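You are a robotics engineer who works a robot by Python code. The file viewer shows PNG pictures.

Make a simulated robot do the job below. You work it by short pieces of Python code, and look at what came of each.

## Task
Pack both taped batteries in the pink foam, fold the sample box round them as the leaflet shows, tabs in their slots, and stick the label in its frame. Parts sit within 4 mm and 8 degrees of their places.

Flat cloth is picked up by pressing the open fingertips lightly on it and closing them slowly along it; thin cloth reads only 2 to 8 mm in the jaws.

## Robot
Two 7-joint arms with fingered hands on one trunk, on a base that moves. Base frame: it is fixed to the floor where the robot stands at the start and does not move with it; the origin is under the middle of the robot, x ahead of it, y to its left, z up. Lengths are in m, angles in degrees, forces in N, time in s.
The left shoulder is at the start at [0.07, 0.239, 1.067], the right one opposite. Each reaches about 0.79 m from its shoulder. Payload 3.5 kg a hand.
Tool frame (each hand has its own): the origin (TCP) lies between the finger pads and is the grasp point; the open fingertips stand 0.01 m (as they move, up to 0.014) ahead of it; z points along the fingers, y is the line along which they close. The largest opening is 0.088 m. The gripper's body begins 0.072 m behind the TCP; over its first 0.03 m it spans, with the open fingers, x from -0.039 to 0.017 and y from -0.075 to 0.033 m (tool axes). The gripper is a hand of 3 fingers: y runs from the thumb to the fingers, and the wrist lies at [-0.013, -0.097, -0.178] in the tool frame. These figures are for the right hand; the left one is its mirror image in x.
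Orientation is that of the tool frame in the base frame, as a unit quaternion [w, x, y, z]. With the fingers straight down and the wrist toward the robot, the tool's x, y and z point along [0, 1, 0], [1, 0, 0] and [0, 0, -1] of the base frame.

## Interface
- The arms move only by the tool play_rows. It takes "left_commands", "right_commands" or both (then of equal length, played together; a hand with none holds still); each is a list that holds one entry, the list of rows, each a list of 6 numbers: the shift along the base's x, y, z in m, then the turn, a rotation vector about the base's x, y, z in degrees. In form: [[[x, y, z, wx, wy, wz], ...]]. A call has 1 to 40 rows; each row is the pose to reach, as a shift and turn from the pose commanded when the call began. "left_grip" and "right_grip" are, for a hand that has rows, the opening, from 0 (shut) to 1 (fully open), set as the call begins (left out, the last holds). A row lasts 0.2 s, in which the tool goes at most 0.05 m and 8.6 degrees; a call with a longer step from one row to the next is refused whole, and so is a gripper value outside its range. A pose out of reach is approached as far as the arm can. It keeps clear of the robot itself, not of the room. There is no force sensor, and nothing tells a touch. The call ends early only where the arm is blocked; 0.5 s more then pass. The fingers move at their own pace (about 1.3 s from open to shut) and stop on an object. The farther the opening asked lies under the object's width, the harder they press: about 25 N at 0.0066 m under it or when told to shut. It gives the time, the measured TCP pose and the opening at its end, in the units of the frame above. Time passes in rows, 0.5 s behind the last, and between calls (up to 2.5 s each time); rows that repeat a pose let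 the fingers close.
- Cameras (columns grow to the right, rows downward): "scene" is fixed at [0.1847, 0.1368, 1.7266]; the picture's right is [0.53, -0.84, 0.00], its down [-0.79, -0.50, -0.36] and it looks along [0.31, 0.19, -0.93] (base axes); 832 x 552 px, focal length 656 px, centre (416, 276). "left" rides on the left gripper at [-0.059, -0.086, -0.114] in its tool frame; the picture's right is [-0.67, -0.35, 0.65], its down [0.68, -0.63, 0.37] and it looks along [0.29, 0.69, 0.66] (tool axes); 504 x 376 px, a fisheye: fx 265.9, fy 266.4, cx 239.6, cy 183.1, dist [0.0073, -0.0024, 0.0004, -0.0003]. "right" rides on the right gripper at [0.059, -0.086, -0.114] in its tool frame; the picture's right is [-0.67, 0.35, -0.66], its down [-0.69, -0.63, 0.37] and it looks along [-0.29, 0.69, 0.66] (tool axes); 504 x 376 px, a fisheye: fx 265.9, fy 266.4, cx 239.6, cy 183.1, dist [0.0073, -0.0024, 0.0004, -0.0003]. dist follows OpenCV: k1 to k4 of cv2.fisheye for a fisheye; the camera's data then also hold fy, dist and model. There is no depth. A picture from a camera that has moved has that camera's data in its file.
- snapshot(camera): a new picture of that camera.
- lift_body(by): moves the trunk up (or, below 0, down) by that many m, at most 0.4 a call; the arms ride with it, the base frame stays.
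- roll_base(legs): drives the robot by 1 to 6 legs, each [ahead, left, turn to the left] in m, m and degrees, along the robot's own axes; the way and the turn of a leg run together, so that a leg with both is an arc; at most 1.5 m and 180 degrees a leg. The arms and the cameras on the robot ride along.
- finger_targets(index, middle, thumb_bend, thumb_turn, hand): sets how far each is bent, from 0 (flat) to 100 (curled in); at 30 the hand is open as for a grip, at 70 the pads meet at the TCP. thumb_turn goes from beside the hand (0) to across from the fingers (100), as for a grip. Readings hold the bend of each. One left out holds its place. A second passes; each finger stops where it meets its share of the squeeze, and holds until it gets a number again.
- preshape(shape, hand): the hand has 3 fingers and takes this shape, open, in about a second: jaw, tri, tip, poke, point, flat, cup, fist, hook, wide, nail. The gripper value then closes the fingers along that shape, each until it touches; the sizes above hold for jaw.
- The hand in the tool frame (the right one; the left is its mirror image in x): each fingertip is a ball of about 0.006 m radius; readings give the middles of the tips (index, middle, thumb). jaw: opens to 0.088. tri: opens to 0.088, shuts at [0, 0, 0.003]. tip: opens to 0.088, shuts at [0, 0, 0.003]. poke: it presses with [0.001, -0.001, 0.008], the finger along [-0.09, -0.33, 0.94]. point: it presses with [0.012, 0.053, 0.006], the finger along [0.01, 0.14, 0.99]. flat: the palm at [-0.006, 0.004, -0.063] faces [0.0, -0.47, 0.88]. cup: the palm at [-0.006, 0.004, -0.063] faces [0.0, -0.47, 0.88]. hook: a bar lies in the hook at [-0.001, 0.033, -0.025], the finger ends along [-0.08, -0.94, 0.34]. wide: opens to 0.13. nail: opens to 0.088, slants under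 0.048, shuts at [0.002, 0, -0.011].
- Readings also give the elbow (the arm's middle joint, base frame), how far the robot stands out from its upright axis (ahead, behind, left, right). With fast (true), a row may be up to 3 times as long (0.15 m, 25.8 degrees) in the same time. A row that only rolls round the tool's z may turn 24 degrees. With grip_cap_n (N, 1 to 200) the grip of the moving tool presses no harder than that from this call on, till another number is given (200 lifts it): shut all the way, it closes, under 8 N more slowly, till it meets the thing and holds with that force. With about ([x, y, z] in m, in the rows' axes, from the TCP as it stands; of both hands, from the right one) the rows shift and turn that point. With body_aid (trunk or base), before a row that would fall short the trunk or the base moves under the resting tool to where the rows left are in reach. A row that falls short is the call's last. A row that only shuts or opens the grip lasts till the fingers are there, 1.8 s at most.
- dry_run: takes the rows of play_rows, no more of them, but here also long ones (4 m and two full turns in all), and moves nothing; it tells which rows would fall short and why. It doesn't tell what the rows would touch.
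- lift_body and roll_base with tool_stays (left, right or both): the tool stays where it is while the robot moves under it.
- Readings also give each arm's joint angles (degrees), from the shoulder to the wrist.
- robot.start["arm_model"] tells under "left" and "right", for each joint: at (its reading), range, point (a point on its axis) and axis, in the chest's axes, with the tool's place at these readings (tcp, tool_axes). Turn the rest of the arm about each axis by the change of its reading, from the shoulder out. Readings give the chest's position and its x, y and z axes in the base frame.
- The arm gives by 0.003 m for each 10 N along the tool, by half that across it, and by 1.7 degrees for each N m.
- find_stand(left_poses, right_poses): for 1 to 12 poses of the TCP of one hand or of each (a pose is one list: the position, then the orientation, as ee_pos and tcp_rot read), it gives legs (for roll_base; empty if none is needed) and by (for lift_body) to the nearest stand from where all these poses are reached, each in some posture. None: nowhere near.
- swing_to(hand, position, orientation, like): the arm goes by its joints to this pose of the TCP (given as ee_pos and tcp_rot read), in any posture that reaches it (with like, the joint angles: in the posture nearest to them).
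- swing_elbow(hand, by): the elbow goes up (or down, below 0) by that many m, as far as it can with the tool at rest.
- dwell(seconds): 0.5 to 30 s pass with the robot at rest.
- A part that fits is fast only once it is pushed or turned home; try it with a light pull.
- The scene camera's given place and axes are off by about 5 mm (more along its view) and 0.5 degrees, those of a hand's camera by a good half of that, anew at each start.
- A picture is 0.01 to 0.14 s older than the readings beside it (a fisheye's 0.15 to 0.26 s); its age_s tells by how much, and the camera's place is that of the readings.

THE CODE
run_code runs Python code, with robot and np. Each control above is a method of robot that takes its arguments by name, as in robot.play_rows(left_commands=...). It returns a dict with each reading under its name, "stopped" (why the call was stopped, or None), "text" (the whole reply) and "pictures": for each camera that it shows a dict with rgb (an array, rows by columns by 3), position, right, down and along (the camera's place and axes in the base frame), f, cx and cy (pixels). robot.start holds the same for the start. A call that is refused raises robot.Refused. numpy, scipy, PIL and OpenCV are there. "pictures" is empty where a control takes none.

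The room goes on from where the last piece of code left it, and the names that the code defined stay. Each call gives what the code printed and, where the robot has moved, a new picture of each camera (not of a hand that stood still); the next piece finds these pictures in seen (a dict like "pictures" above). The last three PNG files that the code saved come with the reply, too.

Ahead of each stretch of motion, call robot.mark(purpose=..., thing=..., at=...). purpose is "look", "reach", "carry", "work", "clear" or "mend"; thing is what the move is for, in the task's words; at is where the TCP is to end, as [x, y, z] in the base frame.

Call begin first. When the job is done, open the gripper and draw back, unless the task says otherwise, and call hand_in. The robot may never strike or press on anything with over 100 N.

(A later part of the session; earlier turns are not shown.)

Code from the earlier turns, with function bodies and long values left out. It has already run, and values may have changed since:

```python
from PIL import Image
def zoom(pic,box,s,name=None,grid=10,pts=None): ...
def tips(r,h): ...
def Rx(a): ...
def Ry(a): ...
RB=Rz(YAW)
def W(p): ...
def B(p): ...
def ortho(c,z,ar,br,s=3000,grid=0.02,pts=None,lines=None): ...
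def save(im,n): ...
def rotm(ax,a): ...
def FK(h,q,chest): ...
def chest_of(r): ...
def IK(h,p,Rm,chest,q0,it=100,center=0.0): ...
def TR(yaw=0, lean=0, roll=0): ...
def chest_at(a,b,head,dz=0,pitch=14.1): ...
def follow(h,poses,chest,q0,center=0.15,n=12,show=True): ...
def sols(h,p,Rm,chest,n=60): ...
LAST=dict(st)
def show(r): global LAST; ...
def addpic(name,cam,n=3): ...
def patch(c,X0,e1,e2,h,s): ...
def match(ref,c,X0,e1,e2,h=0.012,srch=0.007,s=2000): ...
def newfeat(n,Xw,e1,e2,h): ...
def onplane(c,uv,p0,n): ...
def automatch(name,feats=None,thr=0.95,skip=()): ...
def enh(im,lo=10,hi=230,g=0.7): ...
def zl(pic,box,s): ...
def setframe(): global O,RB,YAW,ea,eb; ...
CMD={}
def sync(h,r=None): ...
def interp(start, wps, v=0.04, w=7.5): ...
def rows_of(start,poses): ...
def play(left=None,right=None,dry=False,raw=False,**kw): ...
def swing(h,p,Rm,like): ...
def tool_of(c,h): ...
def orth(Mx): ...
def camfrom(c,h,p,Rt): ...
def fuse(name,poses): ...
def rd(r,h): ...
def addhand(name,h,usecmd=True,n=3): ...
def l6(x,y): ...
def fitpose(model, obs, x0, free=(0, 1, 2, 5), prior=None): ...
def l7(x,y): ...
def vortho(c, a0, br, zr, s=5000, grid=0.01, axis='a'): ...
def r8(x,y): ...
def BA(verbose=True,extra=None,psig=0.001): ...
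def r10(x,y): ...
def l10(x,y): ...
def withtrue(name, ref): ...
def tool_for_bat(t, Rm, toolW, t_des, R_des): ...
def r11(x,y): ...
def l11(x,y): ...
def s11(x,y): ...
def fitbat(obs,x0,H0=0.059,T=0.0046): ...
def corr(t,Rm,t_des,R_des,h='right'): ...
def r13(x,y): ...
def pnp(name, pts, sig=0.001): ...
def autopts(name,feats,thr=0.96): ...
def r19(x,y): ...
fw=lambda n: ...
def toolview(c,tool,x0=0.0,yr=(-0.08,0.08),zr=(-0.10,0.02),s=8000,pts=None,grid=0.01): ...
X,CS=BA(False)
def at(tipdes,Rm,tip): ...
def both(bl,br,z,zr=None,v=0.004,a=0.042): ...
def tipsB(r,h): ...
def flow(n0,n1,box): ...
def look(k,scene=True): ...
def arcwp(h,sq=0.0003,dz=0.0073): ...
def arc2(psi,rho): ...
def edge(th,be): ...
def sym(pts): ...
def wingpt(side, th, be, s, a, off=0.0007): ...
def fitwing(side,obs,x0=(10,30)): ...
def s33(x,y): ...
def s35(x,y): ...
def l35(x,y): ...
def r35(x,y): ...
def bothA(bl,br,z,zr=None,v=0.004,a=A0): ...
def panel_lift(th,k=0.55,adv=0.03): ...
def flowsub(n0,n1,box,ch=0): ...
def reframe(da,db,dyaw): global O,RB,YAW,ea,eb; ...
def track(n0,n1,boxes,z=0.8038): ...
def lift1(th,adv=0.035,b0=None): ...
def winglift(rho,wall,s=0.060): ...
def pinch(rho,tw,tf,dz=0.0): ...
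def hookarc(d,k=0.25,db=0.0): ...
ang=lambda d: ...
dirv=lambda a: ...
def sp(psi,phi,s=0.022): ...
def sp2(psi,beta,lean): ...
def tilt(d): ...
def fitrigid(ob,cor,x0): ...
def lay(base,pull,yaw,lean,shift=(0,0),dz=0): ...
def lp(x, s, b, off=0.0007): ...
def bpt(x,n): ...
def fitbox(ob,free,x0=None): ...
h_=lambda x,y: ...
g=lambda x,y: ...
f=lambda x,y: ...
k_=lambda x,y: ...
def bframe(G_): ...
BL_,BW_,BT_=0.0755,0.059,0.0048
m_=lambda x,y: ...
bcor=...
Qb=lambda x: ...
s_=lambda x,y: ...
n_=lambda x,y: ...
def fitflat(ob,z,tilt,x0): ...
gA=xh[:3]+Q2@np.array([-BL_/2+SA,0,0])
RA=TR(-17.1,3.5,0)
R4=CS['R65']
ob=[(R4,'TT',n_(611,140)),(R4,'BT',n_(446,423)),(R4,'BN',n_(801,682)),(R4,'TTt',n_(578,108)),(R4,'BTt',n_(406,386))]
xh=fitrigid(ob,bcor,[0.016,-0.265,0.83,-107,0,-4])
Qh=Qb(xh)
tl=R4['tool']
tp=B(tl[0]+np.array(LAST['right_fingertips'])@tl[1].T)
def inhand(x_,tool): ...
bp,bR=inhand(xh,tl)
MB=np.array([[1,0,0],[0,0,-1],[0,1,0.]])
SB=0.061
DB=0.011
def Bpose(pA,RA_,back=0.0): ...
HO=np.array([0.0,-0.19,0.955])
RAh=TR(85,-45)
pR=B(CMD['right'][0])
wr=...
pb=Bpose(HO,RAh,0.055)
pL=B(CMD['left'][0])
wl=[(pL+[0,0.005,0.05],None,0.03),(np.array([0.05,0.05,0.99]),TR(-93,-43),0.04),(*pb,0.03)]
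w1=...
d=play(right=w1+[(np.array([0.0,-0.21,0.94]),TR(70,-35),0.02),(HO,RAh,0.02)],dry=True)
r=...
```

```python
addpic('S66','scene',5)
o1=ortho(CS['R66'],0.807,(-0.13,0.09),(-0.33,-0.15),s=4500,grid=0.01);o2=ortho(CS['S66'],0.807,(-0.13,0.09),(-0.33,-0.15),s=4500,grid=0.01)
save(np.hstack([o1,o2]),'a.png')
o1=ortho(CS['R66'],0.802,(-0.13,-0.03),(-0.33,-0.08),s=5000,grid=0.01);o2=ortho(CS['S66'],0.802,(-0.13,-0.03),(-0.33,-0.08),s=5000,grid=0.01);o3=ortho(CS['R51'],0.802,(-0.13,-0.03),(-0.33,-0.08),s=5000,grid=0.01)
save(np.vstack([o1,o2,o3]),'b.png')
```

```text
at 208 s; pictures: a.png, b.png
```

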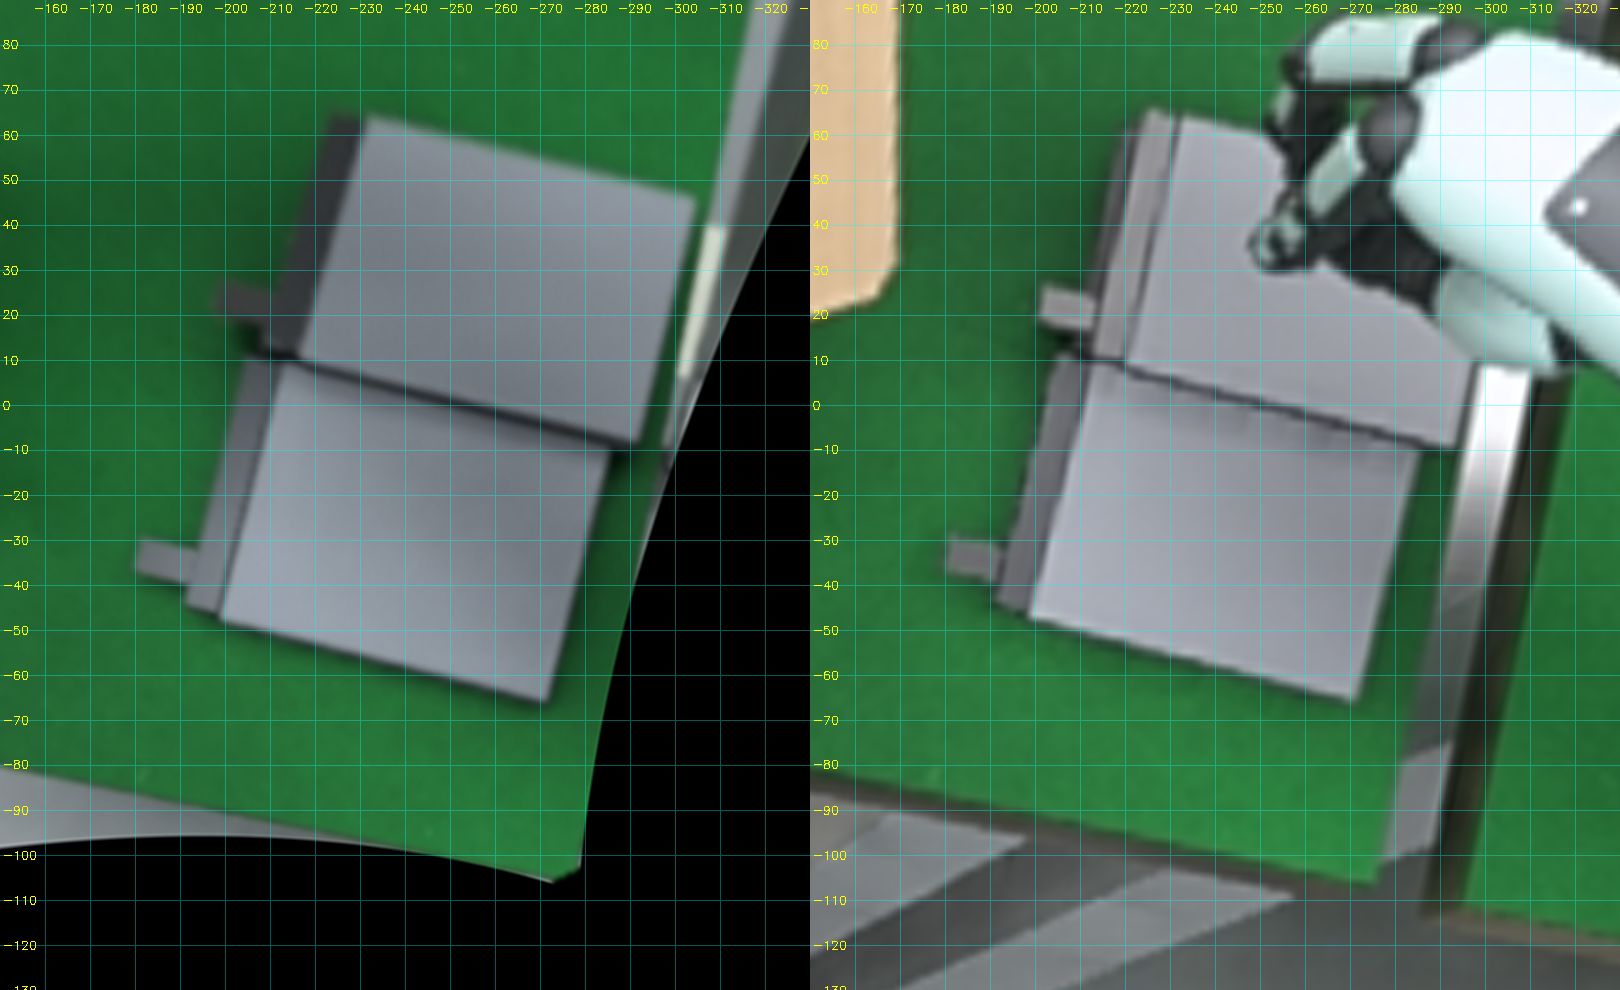

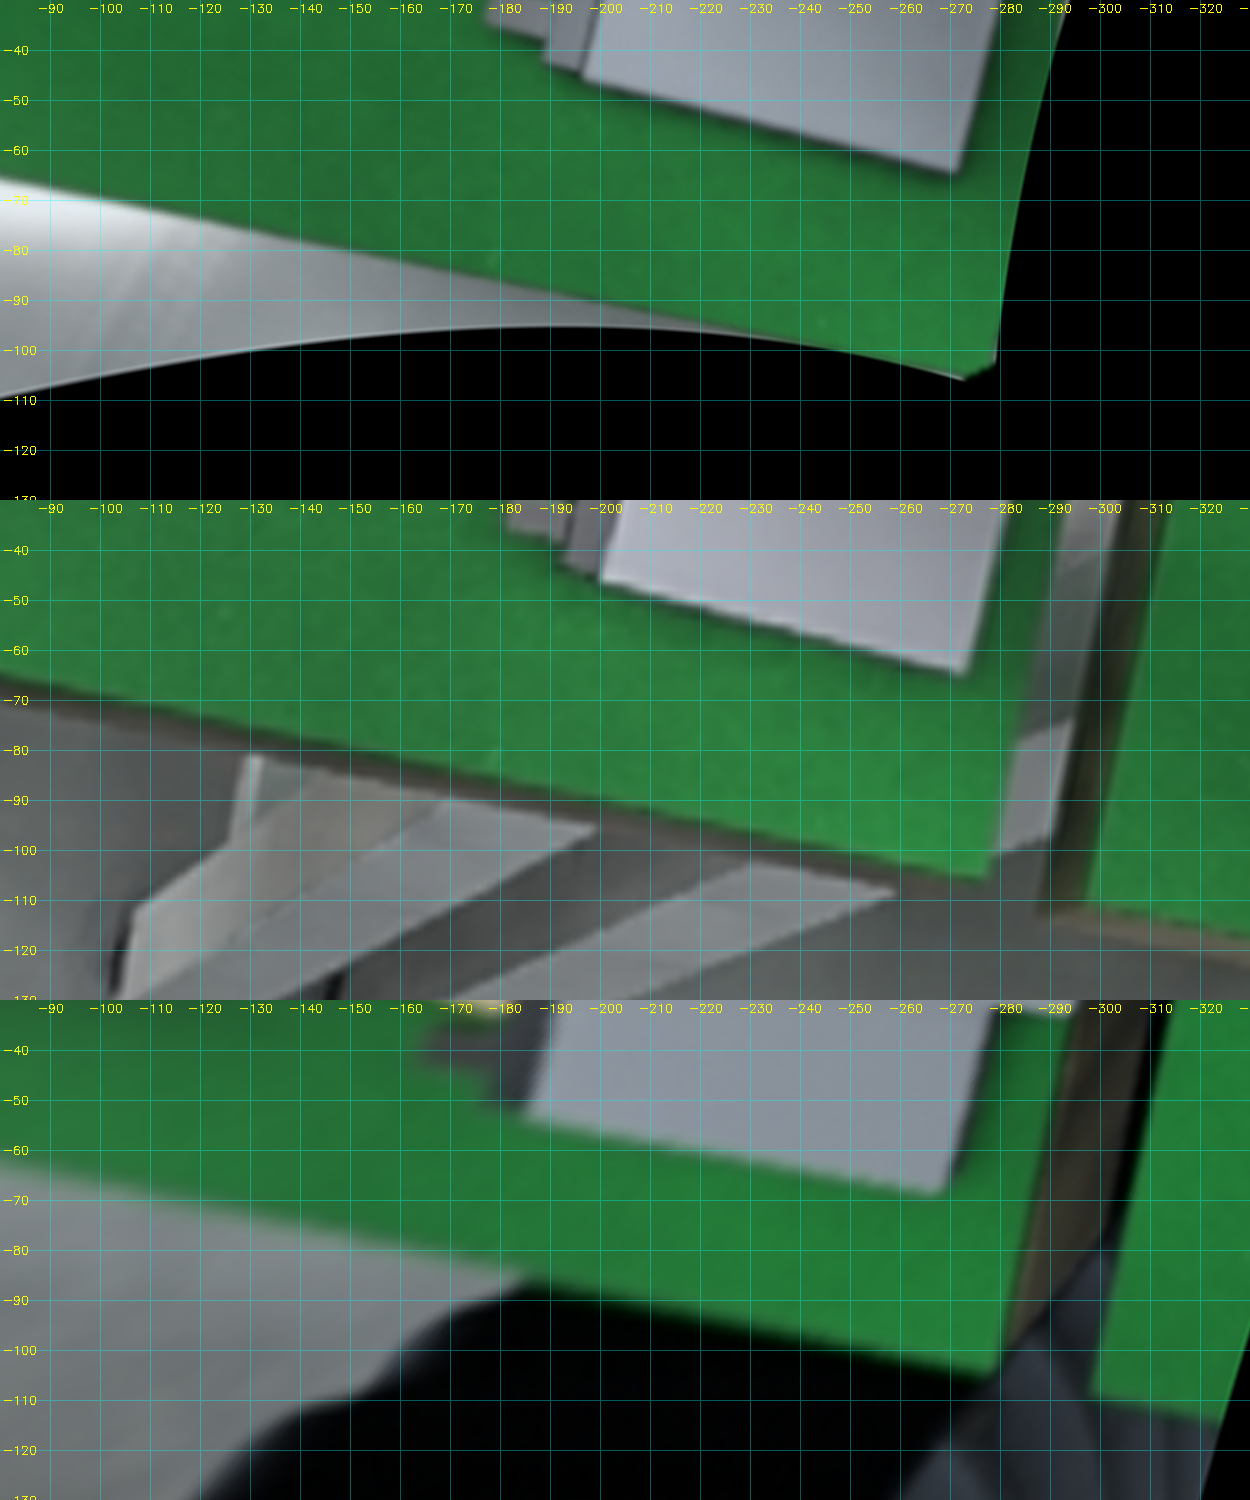

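```python
YT=-11.65;uT=np.array([np.cos(np.radians(YT)),np.sin(np.radians(YT)),0]);vT=np.array([-uT[1],uT[0],0]);UE=-0.0479
x1b=np.array([-0.0277,-0.2422,0.807,-104.1,0,0]);Q1=Qb(x1b)
FT=np.array([-0.002,0.0285,0.003])  # middle of the two fingertips at half opening
RDg=TR(-14.1,8)
pp=x1b[:3]+Q1@np.array([-0.003,0.0175,0]);pp[2]=0.8085
drag=-0.061*uT+0.008*vT
RDg2=TR(YT,8)
w_press=[(at(pp+[0,0,0.03],RDg,FT),RDg,0.03),(at(pp+[0,0,0.008],RDg,FT),RDg,0.012),(at(pp,RDg,FT),RDg,0.003)]
w_drag=[(at(pp+drag,RDg2,FT),RDg2,0.01)]
c1=x1b[:3]+drag
RLo=TR(YT,-87)
gP=c1-uT*(0.0295-0.0105)+vT*0.003;gP[2]=0.8046
w_low=[(at(pp+drag+[0,0,0.015],RDg2,FT),RDg2),(gP-0.05*uT+[0,0,0.035],TR(YT,-45),0.03),(gP-0.045*uT,RLo,0.02),(gP,RLo,0.02)]
def toolR(y,z):
    y=np.array(y,float);z=np.array(z,float);z/=np.linalg.norm(z);y-=z*(y@z);y/=np.linalg.norm(y);return RB@np.stack([np.cross(y,z),y,z],1)
HO=np.array([-0.02,-0.13,0.99]);RAh=toolR([0.75,0,0.66],[0,1,0]);RBh=toolR([0.75,0,0.66],[0,-1,0])
w_ho=[(gP-0.02*uT+[0,0,0.02],RLo),(np.array([-0.10,-0.22,0.92]),TR(15,-75),0.04),(HO,RAh,0.04)]
d=play(right=w_press+w_drag,dry=True)
big=lambda w:[(x_[0],x_[1],1) for x_ in w]
def dry(h,w):
    args={h+'_commands':[rows_of(CMD[h],[(W(p[0]),p[1]) for p in w])]};print(robot.dry_run(**args)['text'])
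dry('right',w_press+w_drag+w_low);dry('right',w_press+w_drag+w_low+w_ho)
qs=follow('right',[(W(p[0]),p[1]) for p in w_press+w_drag+w_low+w_ho],chest_of(LAST),LAST['right_joint angles'])
wlh=[(np.array([0.03,0.12,0.97]),TR(-80,-50)),(HO+[0,0.10,0],RBh),(HO+[0,0.04,0],RBh),(np.array([0.03,0.0,0.98]),TR(0,0,-45)),(np.array([0.059,0.0,0.92]),TR(0,0)),(np.array([0.059,0.0,0.86]),TR(0,0)),(np.array([0.026,0.0,0.86]),TR(0,0))]
dry('left',wlh);qs=follow('left',[(W(p[0]),p[1]) for p in wlh],chest_of(LAST),LAST['left_joint angles'])
```

```text
21 rows right hand would fall short: row 18, 19, 20, 21 (row 18: joint 4 at its end (1 is at the shoulder); short by 0.007 m and 0.0 degrees; the last pose is in reach with the trunk moved by 0.05 m; with body_aid the robot looks for a place from which the rows are in reach)
right fingertips at the last pose, as now bent (base frame): [[0.452, 0.0, 0.814], [0.467, -0.01, 0.81], [0.463, -0.003, 0.814]]
right hand would fall short: row 4, 5, 6, 7, 8 (row 4: joint 4 at its end (1 is at the shoulder); short by 0.037 m and 1.0 degrees; the last pose is in reach with the trunk moved by -0.05 m; with body_aid the robot looks for a place from which the rows are in reach)
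right fingertips at the last pose, as now bent (base frame): [[0.45, -0.003, 0.798], [0.46, -0.015, 0.808], [0.453, -0.009, 0.807]]
right hand would fall short: row 4, 5, 6, 7, 8, 9, 10, 11 (row 4: joint 4 at its end (1 is at the shoulder); short by 0.037 m and 1.0 degrees; another posture of the arm reaches the last pose; with body_aid the robot looks for a place from which the rows are in reach)
right fingertips at the last pose, as now bent (base frame): [[0.462, 0.107, 0.989], [0.474, 0.12, 0.985], [0.471, 0.113, 0.99]]
right [-0.0365 -0.2348  0.8454] [  42.   59.  -37.  142.   89. -134.  134.] err 0.0000 worst 0.0002 elbow [-0.19 -0.5   0.96] w [-0.14 -0.41  0.98]
right [-0.0365 -0.2348  0.8234] [  49.   66.  -51.  141.   79. -119.  133.] err 0.0001 worst 0.0002 elbow [-0.18 -0.51  1.  ] w [-0.14 -0.42  1.  ]
right [-0.0365 -0.2348  0.8154] [  51.   67.  -56.  140.   77. -115.  133.] err 0.0001 worst 0.0001 elbow [-0.17 -0.51  1.01] w [-0.14 -0.42  1.  ]
right [-0.095  -0.2158  0.8154] [   6.  -22.   -7.  143.   19. -136.   47.] err 0.0217 worst 0.0217 elbow [-0.36 -0.16  0.81] w [-0.28 -0.17  0.86]
right [-0.095  -0.2158  0.8304] [  10.  -22.   -6.  143.   23. -144.   52.] err 0.0277 worst 0.0277 elbow [-0.34 -0.16  0.82] w [-0.26 -0.16  0.87]
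right [-0.1528 -0.2052  0.8396] [-65. -17. -34. 143.  -8.   8. -21.] err 0.0075 worst 0.0599 elbow [-0.62 -0.14  0.98] w [-0.53 -0.14  0.93]
right [-0.1479 -0.2062  0.8046] [-33.   6. -29. 107.  -4.  79. -57.] err 0.0001 worst 0.0001 elbow [-0.56 -0.29  0.86] w [-0.49 -0.25  0.8 ]
right [-0.1038 -0.2153  0.8046] [-24.  11. -30. 107.   7.  76. -63.] err 0.0000 worst 0.0001 elbow [-0.52 -0.31  0.84] w [-0.45 -0.28  0.78]
right [-0.1234 -0.2112  0.8246] [-26.  15. -35. 112.  10.  78. -69.] err 0.0000 worst 0.0000 elbow [-0.53 -0.33  0.85] w [-0.46 -0.29  0.79]
right [-0.1  -0.22  0.92] [-34.  22. -15. 143.  14.  22. -18.] err 0.0004 worst 0.0004 elbow [-0.56 -0.37  0.89] w [-0.47 -0.35  0.86]
right [-0.02 -0.13  0.99] [  9.  33.  -9. 124. -54.  33. 138.] err 0.0001 worst 0.0076 elbow [-0.33 -0.43  0.84] w [-0.24 -0.4   0.85]
every row is in reach
left fingertips at the last pose, as now bent (base frame): [[0.449, 0.254, 0.857], [0.441, 0.267, 0.857], [0.404, 0.227, 0.858]]
left [0.03 0.12 0.97] [ 30.  36.   3. 108. 137. -82. -30.] err 0.0002 worst 0.0002 elbow [-0.24  0.37  0.87] w [-0.15  0.37  0.9 ]
left [-0.02 -0.03  0.99] [ 13.   8. -14. 122. 108. -41.  -4.] err 0.0000 worst 0.0000 elbow [-0.33  0.24  0.8 ] w [-0.24  0.21  0.82]
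left [-0.02 -0.09  0.99] [ 18.   7. -24. 118.  99. -30.  -6.] err 0.0001 worst 0.0001 elbow [-0.31  0.23  0.8 ] w [-0.23  0.18  0.82]
left [0.03 0.   0.98] [  47.   31.  -20.  131.   74. -101.  110.] err 0.0001 worst 0.0001 elbow [-0.16  0.32  0.9 ] w [-0.11  0.26  0.96]
left [ 0.059 -0.     0.92 ] [  84.   39.  -63.  116.   87. -120.  126.] err 0.0001 worst 0.0001 elbow [-0.06  0.3   1.06] w [-0.04  0.21  1.07]
left [ 0.059 -0.     0.86 ] [  82.   39.  -71.  114.   76. -110.  125.] err 0.0001 worst 0.0001 elbow [-0.07  0.3   1.04] w [-0.04  0.21  1.04]
left [0.026 0.    0.86 ] [  83.   39.  -74.  121.   78. -114.  134.] err 0.0001 worst 0.0001 elbow [-0.07  0.3   1.05] w [-0.05  0.21  1.04]
at 210 s; pictures: scene
```

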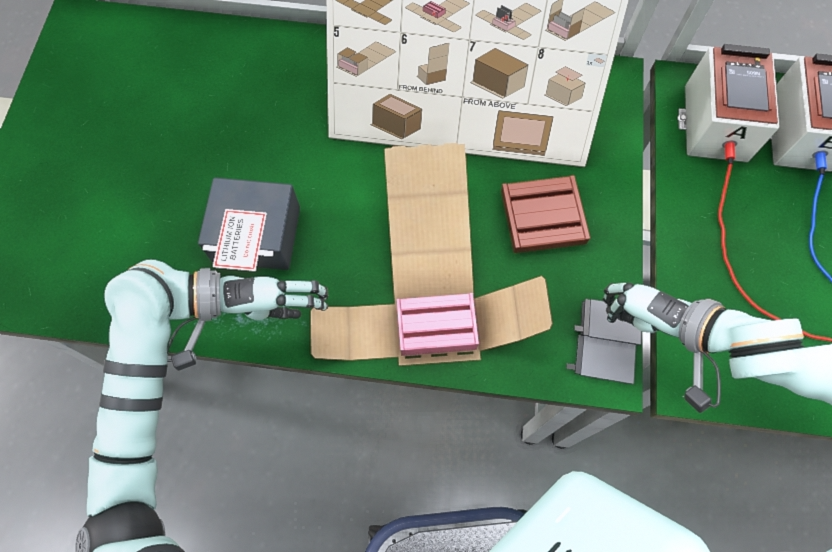

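```python
FT=np.array([0,0,0.003])
RDg=TR(75.9,0);RDg2=TR(90+YT,0)
pp=x1b[:3]+Q1@np.array([-0.001,0.0105,0]);pp[2]=0.8090
w_press=[(at(pp+[0,0,0.03],RDg,FT),RDg,0.03),(at(pp+[0,0,0.008],RDg,FT),RDg,0.012),(at(pp,RDg,FT),RDg,0.003)]
w_drag=[(at(pp+drag,RDg2,FT),RDg2,0.01)]
for yl in(15,25):
    RLo=TR(yl,-88);zLo=(RB.T@RLo)[:,2]
    gP=c1-uT*(0.0295-0.0105)+vT*0.003;gP[2]=0.8046
    w_low=[(at(pp+drag+[0,0,0.02],RDg2,FT),RDg2),(np.array([-0.125,-0.28,0.85]),TR(62,-35),0.03),(np.array([-0.155,-0.275,0.825]),TR(42,-68),0.03),(gP-0.05*zLo,RLo,0.02),(gP,RLo,0.02)]
    w_ho=[(gP-0.015*uT+[0,0,0.02],RLo),(np.array([-0.11,-0.26,0.90]),TR(yl+15,-82),0.04),(np.array([-0.06,-0.22,0.97]),TR(yl+35,-80,10),0.04),(HO,RAh,0.04)]
    dry('right',w_press+w_drag+w_low+w_ho)
    qs=follow('right',[(W(p[0]),p[1]) for p in w_press+w_drag+w_low+w_ho],chest_of(LAST),LAST['right_joint angles'])
```

```text
every row is in reach
right fingertips at the last pose, as now bent (base frame): [[0.462, 0.107, 0.989], [0.474, 0.12, 0.985], [0.471, 0.113, 0.99]]
right [-0.0173 -0.2438  0.842 ] [ 55.  86. -58. 123. 114. -50. -19.] err 0.0000 worst 0.0000 elbow [-0.21 -0.55  1.09] w [-0.14 -0.49  1.07]
right [-0.0173 -0.2438  0.82  ] [ 50.  83. -54. 122. 110. -50. -20.] err 0.0000 worst 0.0000 elbow [-0.22 -0.55  1.07] w [-0.14 -0.49  1.04]
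right [-0.0173 -0.2438  0.812 ] [ 46.  81. -51. 121. 109. -52. -19.] err 0.0000 worst 0.0000 elbow [-0.22 -0.55  1.06] w [-0.14 -0.49  1.03]
right [-0.0754 -0.2236  0.812 ] [ 41.  83. -50. 133.  99. -49. -11.] err 0.0001 worst 0.0001 elbow [-0.24 -0.55  1.06] w [-0.17 -0.49  1.03]
right [-0.0754 -0.2236  0.832 ] [ 42.  85. -47. 135. 102. -51. -10.] err 0.0000 worst 0.0000 elbow [-0.24 -0.56  1.07] w [-0.17 -0.49  1.05]
right [-0.125 -0.28   0.85 ] [-29.  58.  14. 133. 136. -48. -63.] err 0.0002 worst 0.0002 elbow [-0.47 -0.53  0.98] w [-0.38 -0.52  0.96]
right [-0.155 -0.275  0.825] [-32.   3.  21. 121. 152. -81. -80.] err 0.0001 worst 0.0002 elbow [-0.55 -0.3   0.86] w [-0.47 -0.34  0.82]
right [-0.1521 -0.2282  0.8063] [ -35.  -22.   12.  112.  163.  -87. -111.] err 0.0137 worst 0.0137 elbow [-0.53 -0.16  0.87] w [-0.47 -0.2   0.81]
right [-0.1038 -0.2153  0.8046] [ -27.  -22.   12.  107.  161.  -82. -116.] err 0.0001 worst 0.0119 elbow [-0.5  -0.17  0.85] w [-0.44 -0.2   0.79]
right [-0.1185 -0.2122  0.8246] [ -32.  -22.    9.  113.  161.  -81. -116.] err 0.0001 worst 0.0001 elbow [-0.52 -0.16  0.86] w [-0.45 -0.19  0.8 ]
right [-0.11 -0.26  0.9 ] [-28.  -6.  17. 130. 151. -67. -89.] err 0.0001 worst 0.0001 elbow [-0.53 -0.25  0.84] w [-0.45 -0.29  0.82]
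right [-0.06 -0.22  0.97] [ -5.  13.  18. 128. 145. -68. -55.] err 0.0001 worst 0.0001 elbow [-0.41 -0.35  0.81] w [-0.32 -0.37  0.82]
right [-0.02 -0.13  0.99] [  8.  18.   0. 124. 126. -48.  -5.] err 0.0000 worst 0.0001 elbow [-0.34 -0.36  0.8 ] w [-0.25 -0.35  0.82]
every row is in reach
right fingertips at the last pose, as now bent (base frame): [[0.462, 0.107, 0.989], [0.474, 0.12, 0.985], [0.471, 0.113, 0.99]]
right [-0.0173 -0.2438  0.842 ] [ 55.  86. -58. 123. 114. -50. -19.] err 0.0000 worst 0.0000 elbow [-0.21 -0.55  1.09] w [-0.14 -0.49  1.07]
right [-0.0173 -0.2438  0.82  ] [ 50.  83. -54. 122. 110. -50. -20.] err 0.0000 worst 0.0000 elbow [-0.22 -0.55  1.07] w [-0.14 -0.49  1.04]
right [-0.0173 -0.2438  0.812 ] [ 46.  81. -51. 121. 109. -52. -19.] err 0.0000 worst 0.0000 elbow [-0.22 -0.55  1.06] w [-0.14 -0.49  1.03]
right [-0.0754 -0.2236  0.812 ] [ 41.  83. -50. 133.  99. -49. -11.] err 0.0001 worst 0.0001 elbow [-0.24 -0.55  1.06] w [-0.17 -0.49  1.03]
right [-0.0754 -0.2236  0.832 ] [ 42.  85. -47. 135. 102. -51. -10.] err 0.0000 worst 0.0000 elbow [-0.24 -0.56  1.07] w [-0.17 -0.49  1.05]
right [-0.125 -0.28   0.85 ] [-29.  58.  14. 133. 136. -48. -63.] err 0.0002 worst 0.0002 elbow [-0.47 -0.53  0.98] w [-0.38 -0.52  0.96]
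right [-0.155 -0.275  0.825] [-32.   3.  21. 121. 152. -81. -80.] err 0.0001 worst 0.0002 elbow [-0.55 -0.3   0.86] w [-0.47 -0.34  0.82]
right [-0.1491 -0.2364  0.8063] [-28. -22.  22. 109. 163. -98. -94.] err 0.0034 worst 0.0034 elbow [-0.51 -0.17  0.85] w [-0.45 -0.22  0.79]
right [-0.1038 -0.2153  0.8046] [ -23.  -19.   16.  107.  159.  -88. -103.] err 0.0001 worst 0.0013 elbow [-0.49 -0.19  0.84] w [-0.42 -0.22  0.78]
right [-0.1185 -0.2122  0.8246] [ -28.  -17.   12.  112.  160.  -85. -105.] err 0.0001 worst 0.0001 elbow [-0.52 -0.19  0.85] w [-0.44 -0.22  0.79]
right [-0.11 -0.26  0.9 ] [-24.  -1.  20. 127. 154. -74. -79.] err 0.0001 worst 0.0001 elbow [-0.51 -0.28  0.83] w [-0.43 -0.32  0.81]
right [-0.06 -0.22  0.97] [  1.  16.  19. 123. 152. -78. -48.] err 0.0001 worst 0.0001 elbow [-0.38 -0.37  0.81] w [-0.29 -0.39  0.82]
right [-0.02 -0.13  0.99] [  8.  16.   1. 124. 125. -51.  -3.] err 0.0000 worst 0.0001 elbow [-0.34 -0.35  0.8 ] w [-0.25 -0.34  0.82]
at 210 s; pictures: scene
```

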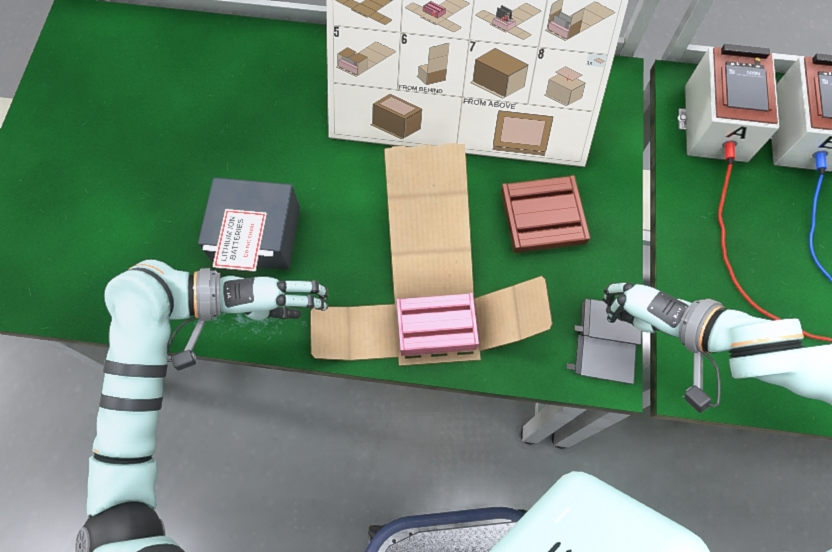

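```python
import inspect
import dis
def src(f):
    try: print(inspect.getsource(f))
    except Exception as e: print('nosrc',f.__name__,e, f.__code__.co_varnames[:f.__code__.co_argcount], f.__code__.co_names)
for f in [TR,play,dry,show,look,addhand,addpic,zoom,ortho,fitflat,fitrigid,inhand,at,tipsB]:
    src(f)
look(67)
```

```text
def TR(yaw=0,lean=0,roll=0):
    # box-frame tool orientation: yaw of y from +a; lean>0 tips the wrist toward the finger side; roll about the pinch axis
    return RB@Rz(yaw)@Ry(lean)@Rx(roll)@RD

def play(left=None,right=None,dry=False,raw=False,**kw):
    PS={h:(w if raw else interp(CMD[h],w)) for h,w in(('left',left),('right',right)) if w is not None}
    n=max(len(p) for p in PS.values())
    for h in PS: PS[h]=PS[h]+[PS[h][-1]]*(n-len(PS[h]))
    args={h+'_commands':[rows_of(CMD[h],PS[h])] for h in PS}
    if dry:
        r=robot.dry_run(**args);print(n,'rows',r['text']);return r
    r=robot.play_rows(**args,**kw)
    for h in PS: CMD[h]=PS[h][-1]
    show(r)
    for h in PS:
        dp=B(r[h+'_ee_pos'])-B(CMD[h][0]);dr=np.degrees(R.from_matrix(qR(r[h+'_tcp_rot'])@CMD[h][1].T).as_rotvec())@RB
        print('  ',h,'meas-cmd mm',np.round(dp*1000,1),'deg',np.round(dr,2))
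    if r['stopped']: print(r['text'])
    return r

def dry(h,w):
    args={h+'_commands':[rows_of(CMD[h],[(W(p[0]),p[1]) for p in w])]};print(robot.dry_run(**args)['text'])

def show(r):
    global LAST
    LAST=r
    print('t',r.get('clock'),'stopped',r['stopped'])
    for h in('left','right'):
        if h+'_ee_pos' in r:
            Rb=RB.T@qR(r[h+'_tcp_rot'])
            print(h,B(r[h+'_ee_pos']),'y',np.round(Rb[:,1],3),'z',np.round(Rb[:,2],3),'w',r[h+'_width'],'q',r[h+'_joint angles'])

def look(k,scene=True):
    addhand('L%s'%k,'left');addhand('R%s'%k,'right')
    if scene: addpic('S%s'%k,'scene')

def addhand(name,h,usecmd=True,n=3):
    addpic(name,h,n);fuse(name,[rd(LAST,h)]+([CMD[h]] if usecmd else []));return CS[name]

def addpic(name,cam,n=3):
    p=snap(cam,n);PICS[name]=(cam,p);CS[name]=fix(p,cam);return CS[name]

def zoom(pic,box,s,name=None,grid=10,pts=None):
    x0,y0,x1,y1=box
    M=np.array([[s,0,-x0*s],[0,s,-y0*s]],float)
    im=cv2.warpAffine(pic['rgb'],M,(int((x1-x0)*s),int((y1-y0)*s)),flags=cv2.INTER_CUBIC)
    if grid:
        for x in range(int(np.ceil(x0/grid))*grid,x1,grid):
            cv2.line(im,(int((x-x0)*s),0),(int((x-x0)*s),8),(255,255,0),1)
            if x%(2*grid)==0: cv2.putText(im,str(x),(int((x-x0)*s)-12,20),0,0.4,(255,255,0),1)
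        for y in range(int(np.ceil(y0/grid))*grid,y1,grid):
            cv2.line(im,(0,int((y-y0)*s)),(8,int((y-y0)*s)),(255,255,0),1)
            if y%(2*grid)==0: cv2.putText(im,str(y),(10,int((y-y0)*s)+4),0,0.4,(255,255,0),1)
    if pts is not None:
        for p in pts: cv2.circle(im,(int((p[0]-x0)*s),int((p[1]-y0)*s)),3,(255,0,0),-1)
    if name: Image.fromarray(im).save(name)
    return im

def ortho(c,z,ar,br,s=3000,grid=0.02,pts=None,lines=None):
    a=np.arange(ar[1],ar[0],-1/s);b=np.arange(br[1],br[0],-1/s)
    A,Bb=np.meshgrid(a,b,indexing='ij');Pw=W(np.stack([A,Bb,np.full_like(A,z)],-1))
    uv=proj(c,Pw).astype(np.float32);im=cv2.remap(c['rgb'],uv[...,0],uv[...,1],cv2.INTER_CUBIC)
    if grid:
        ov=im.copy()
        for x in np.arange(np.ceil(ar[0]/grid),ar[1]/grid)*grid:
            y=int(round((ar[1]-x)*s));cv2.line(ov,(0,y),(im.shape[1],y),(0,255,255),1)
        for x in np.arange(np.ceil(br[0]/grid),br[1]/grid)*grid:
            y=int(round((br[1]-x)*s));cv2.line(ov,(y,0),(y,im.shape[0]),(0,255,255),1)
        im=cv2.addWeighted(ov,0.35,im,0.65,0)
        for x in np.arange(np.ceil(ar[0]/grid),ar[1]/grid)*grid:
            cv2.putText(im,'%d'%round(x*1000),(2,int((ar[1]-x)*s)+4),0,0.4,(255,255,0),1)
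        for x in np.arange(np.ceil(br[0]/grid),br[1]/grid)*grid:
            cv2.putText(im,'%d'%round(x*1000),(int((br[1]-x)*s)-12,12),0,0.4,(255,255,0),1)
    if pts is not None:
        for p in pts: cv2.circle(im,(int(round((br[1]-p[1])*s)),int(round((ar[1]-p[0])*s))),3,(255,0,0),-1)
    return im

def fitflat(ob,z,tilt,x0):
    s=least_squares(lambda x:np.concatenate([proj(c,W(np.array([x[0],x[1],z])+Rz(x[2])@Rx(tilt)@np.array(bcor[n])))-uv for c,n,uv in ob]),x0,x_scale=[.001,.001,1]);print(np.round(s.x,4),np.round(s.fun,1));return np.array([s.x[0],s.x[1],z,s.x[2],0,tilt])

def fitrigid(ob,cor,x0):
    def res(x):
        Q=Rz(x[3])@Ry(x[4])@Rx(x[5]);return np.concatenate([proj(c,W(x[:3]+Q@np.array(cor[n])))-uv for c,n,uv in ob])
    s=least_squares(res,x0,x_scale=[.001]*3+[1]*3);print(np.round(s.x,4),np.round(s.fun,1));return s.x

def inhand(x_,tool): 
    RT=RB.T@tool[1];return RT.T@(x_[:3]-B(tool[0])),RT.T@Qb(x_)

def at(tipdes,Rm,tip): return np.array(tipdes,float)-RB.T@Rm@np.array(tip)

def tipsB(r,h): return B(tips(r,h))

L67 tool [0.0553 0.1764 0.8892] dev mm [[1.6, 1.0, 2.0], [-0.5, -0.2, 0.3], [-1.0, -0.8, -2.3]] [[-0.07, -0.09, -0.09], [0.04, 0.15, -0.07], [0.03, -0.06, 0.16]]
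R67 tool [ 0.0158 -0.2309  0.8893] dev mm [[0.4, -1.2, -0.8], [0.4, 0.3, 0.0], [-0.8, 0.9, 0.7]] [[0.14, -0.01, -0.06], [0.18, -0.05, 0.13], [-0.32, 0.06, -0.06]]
at 210 s; pictures: none, as the robot has not moved
```

```python
im=ortho(CS['S67'],0.807,(-0.15,0.30),(-0.40,0.30),s=1800)
save(im,'a.png')
Image.fromarray(CS['R67']['rgb']).resize((1008,752),Image.BICUBIC).save('b.png')
Image.fromarray(CS['S67']['rgb']).resize((1664,1104),Image.BICUBIC).save('c.png')
```

```text
at 210 s; pictures: a.png, b.png, c.png
```

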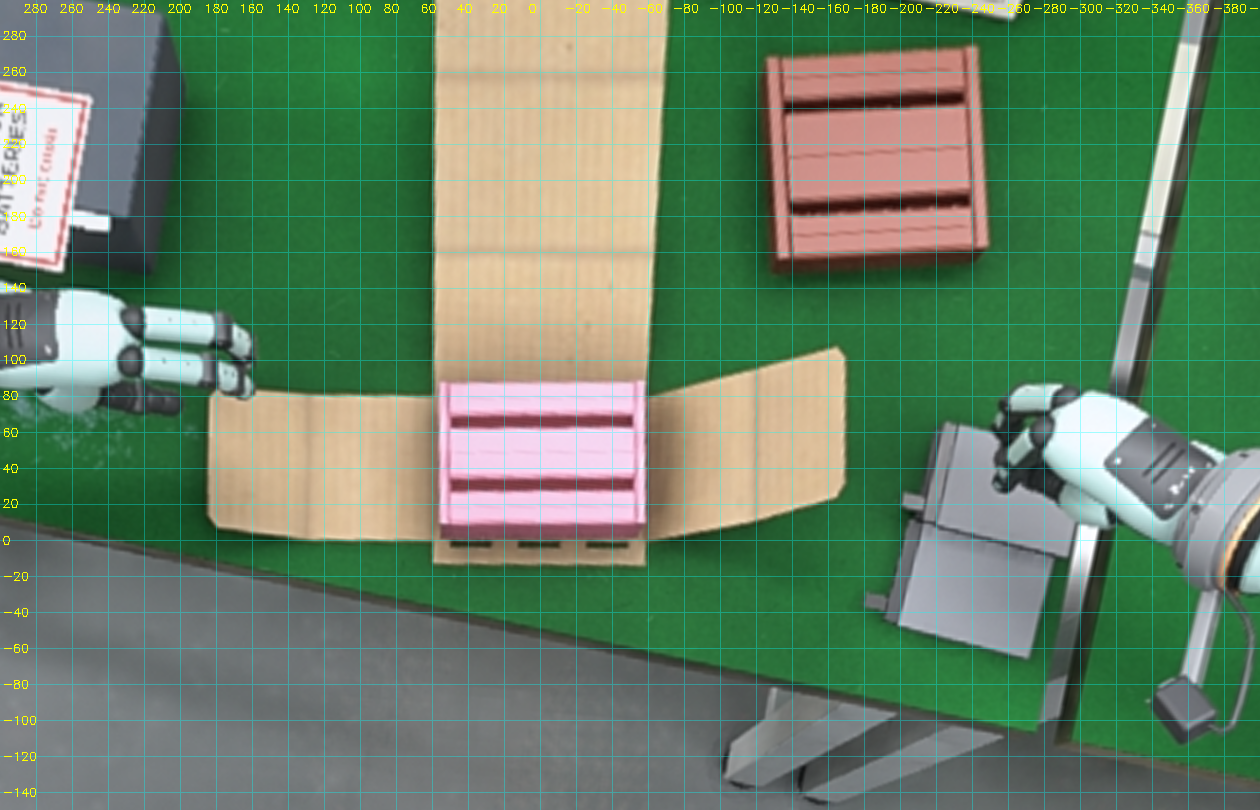

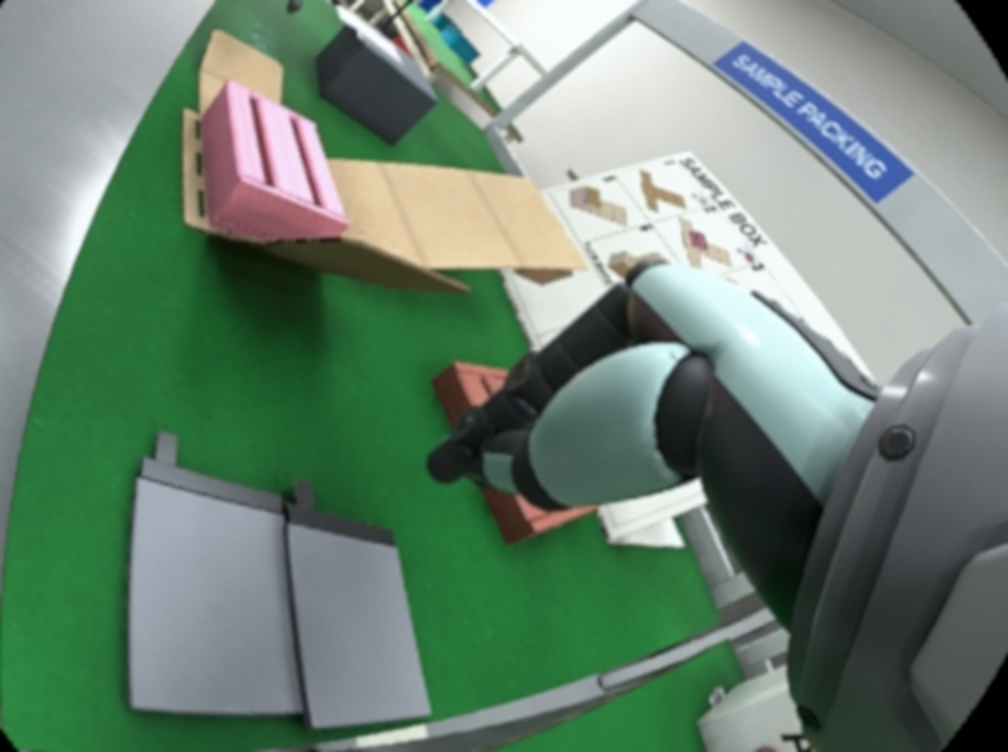

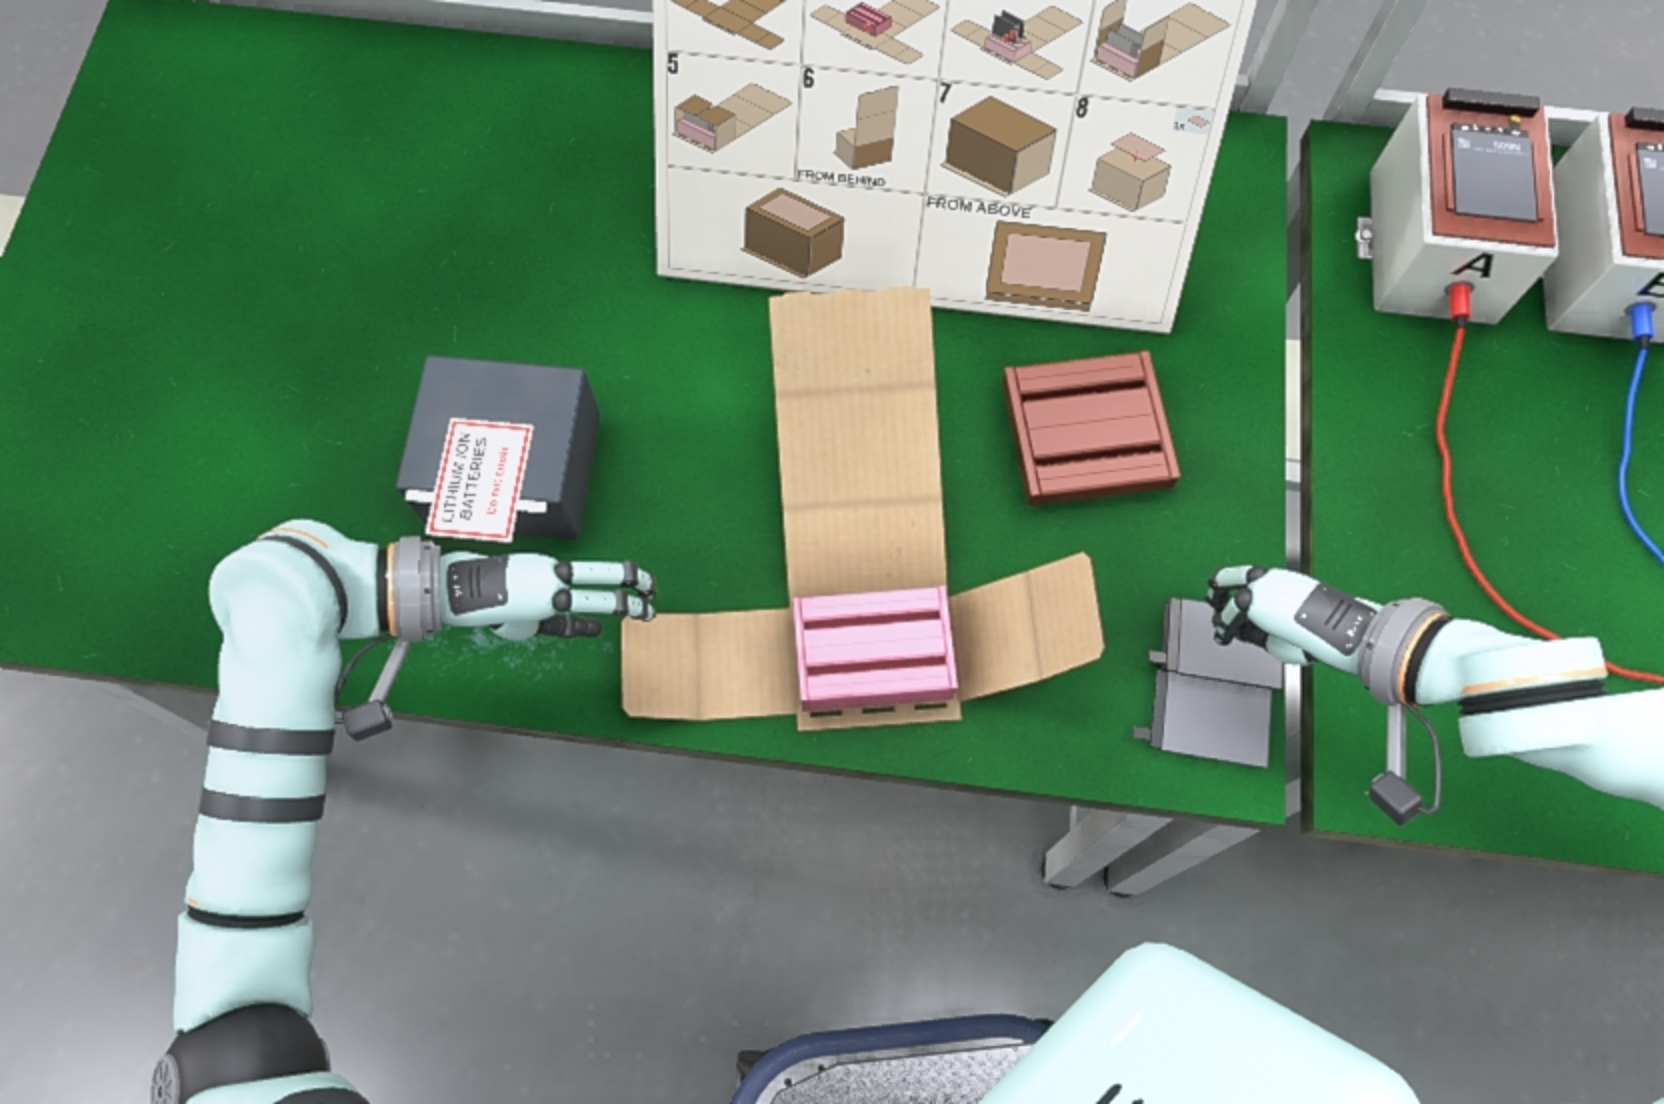

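```python
robot.mark(purpose='mend',thing='battery 1 (slide it to the table edge for a face pinch)',at=W(w_drag[0][0]).tolist())
r=play(right=w_press[:2]+[(w_press[1][0],None)],right_grip=0.45,grip_cap_n=200)
print(np.round(tipsB(r,'right'),4))
look(68)
im=zoom(CS['R68'],(60,100,360,376),3.5)
save(im,'a.png')
```

```text
t 212.2 stopped None
left [0.0547 0.1763 0.8895] y [ 0.031 -0.766  0.643] z [ 0.021 -0.642 -0.766] w 0.0393 q [34.2, 43.7, -4.6, 87.8, 148.9, -98.0, -41.0]
right [-0.0167 -0.2455  0.8177] y [0.244 0.97  0.007] z [-0.005  0.009 -1.   ] w 0.0387 q [60.3, 85.9, -68.4, 122.0, 113.1, -42.4, -25.2]
   right meas-cmd mm [ 0.5 -1.7 -2.3] deg [ 0.51  0.27 -0.  ]
[[-0.0155 -0.22    0.814 ]
 [-0.001  -0.2232  0.8142]
 [-0.0233 -0.2713  0.815 ]]
L68 tool [0.0553 0.1765 0.8892] dev mm [[1.6, 1.1, 1.9], [-0.6, -0.2, 0.3], [-1.0, -0.9, -2.2]] [[-0.08, -0.09, -0.09], [0.04, 0.15, -0.07], [0.03, -0.06, 0.16]]
R68 tool [-0.0167 -0.2447  0.8183] dev mm [[0.7, -0.1, -1.0], [-0.1, -0.8, -0.6], [-0.6, 0.9, 1.7]] [[0.24, -0.04, -0.03], [0.14, 0.15, 0.01], [-0.37, -0.11, 0.01]]
at 212 s; pictures: scene, right, a.png
```

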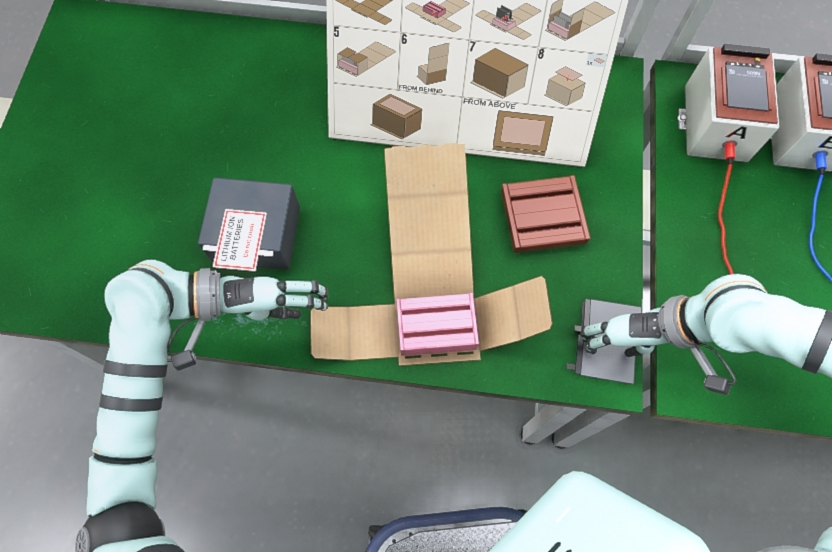

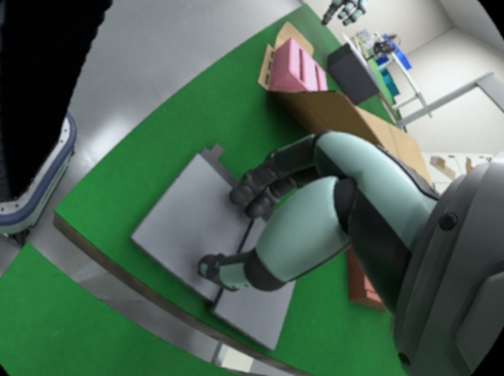

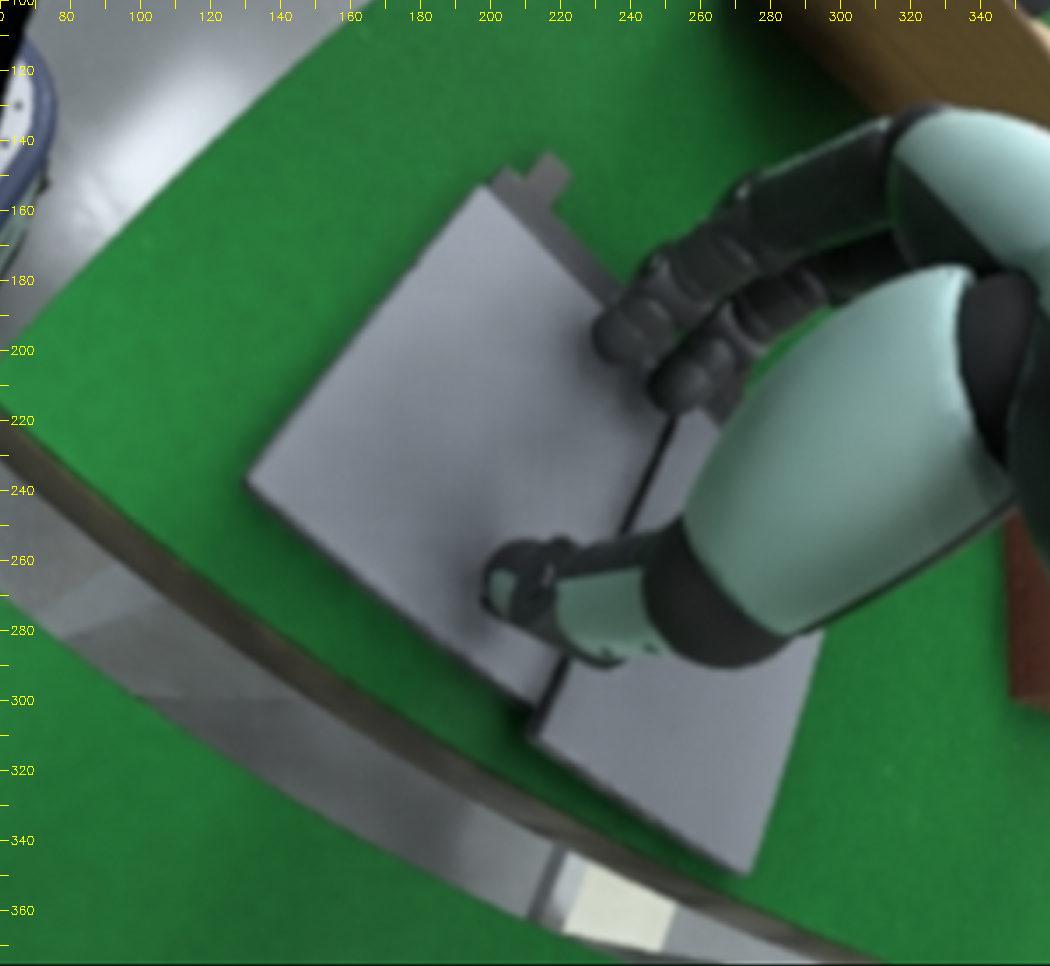

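```python
p0=w_press[2][0]+np.array([-0.0025,0.0006,0.001])
dvec=w_drag[0][0]-w_press[2][0]
p1=p0+dvec*(0.054/np.linalg.norm(dvec))
r=play(right=[(p0,None,0.003),(p0,None),(p0+dvec*0.06,None,0.004),(p1,w_drag[0][1],0.01)])
print(np.round(tipsB(r,'right'),4))
look(69)
im=zoom(CS['R69'],(60,100,360,376),3.5)
save(im,'a.png')
save(ortho(CS['S69'],0.807,(-0.15,0.10),(-0.36,-0.12),s=4000),'b.png')
```

```text
t 214.8 stopped None
left [0.0548 0.1762 0.8897] y [ 0.031 -0.766  0.643] z [ 0.021 -0.642 -0.766] w 0.0393 q [34.2, 43.7, -4.6, 87.8, 148.9, -98.0, -41.0]
right [-0.0712 -0.2256  0.8115] y [0.204 0.979 0.009] z [-0.002  0.01  -1.   ] w 0.0394 q [57.5, 88.2, -69.9, 133.1, 99.6, -38.4, -15.5]
   right meas-cmd mm [-0.4 -0.1 -1.5] deg [ 0.56  0.13 -0.12]
[[-0.07   -0.1986  0.8086]
 [-0.0575 -0.2025  0.8083]
 [-0.0775 -0.2503  0.8077]]
L69 tool [0.0554 0.1765 0.8893] dev mm [[1.6, 1.1, 2.0], [-0.5, -0.2, 0.4], [-1.0, -0.8, -2.4]] [[-0.08, -0.1, -0.09], [0.04, 0.16, -0.07], [0.03, -0.06, 0.17]]
R69 tool [-0.0709 -0.2255  0.8128] dev mm [[0.2, 0.0, 1.1], [-0.3, -0.0, -1.3], [0.1, 0.0, 0.2]] [[0.1, -0.02, 0.08], [0.23, 0.07, -0.1], [-0.33, -0.05, 0.02]]
at 215 s; pictures: scene, right, a.png, b.png
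```

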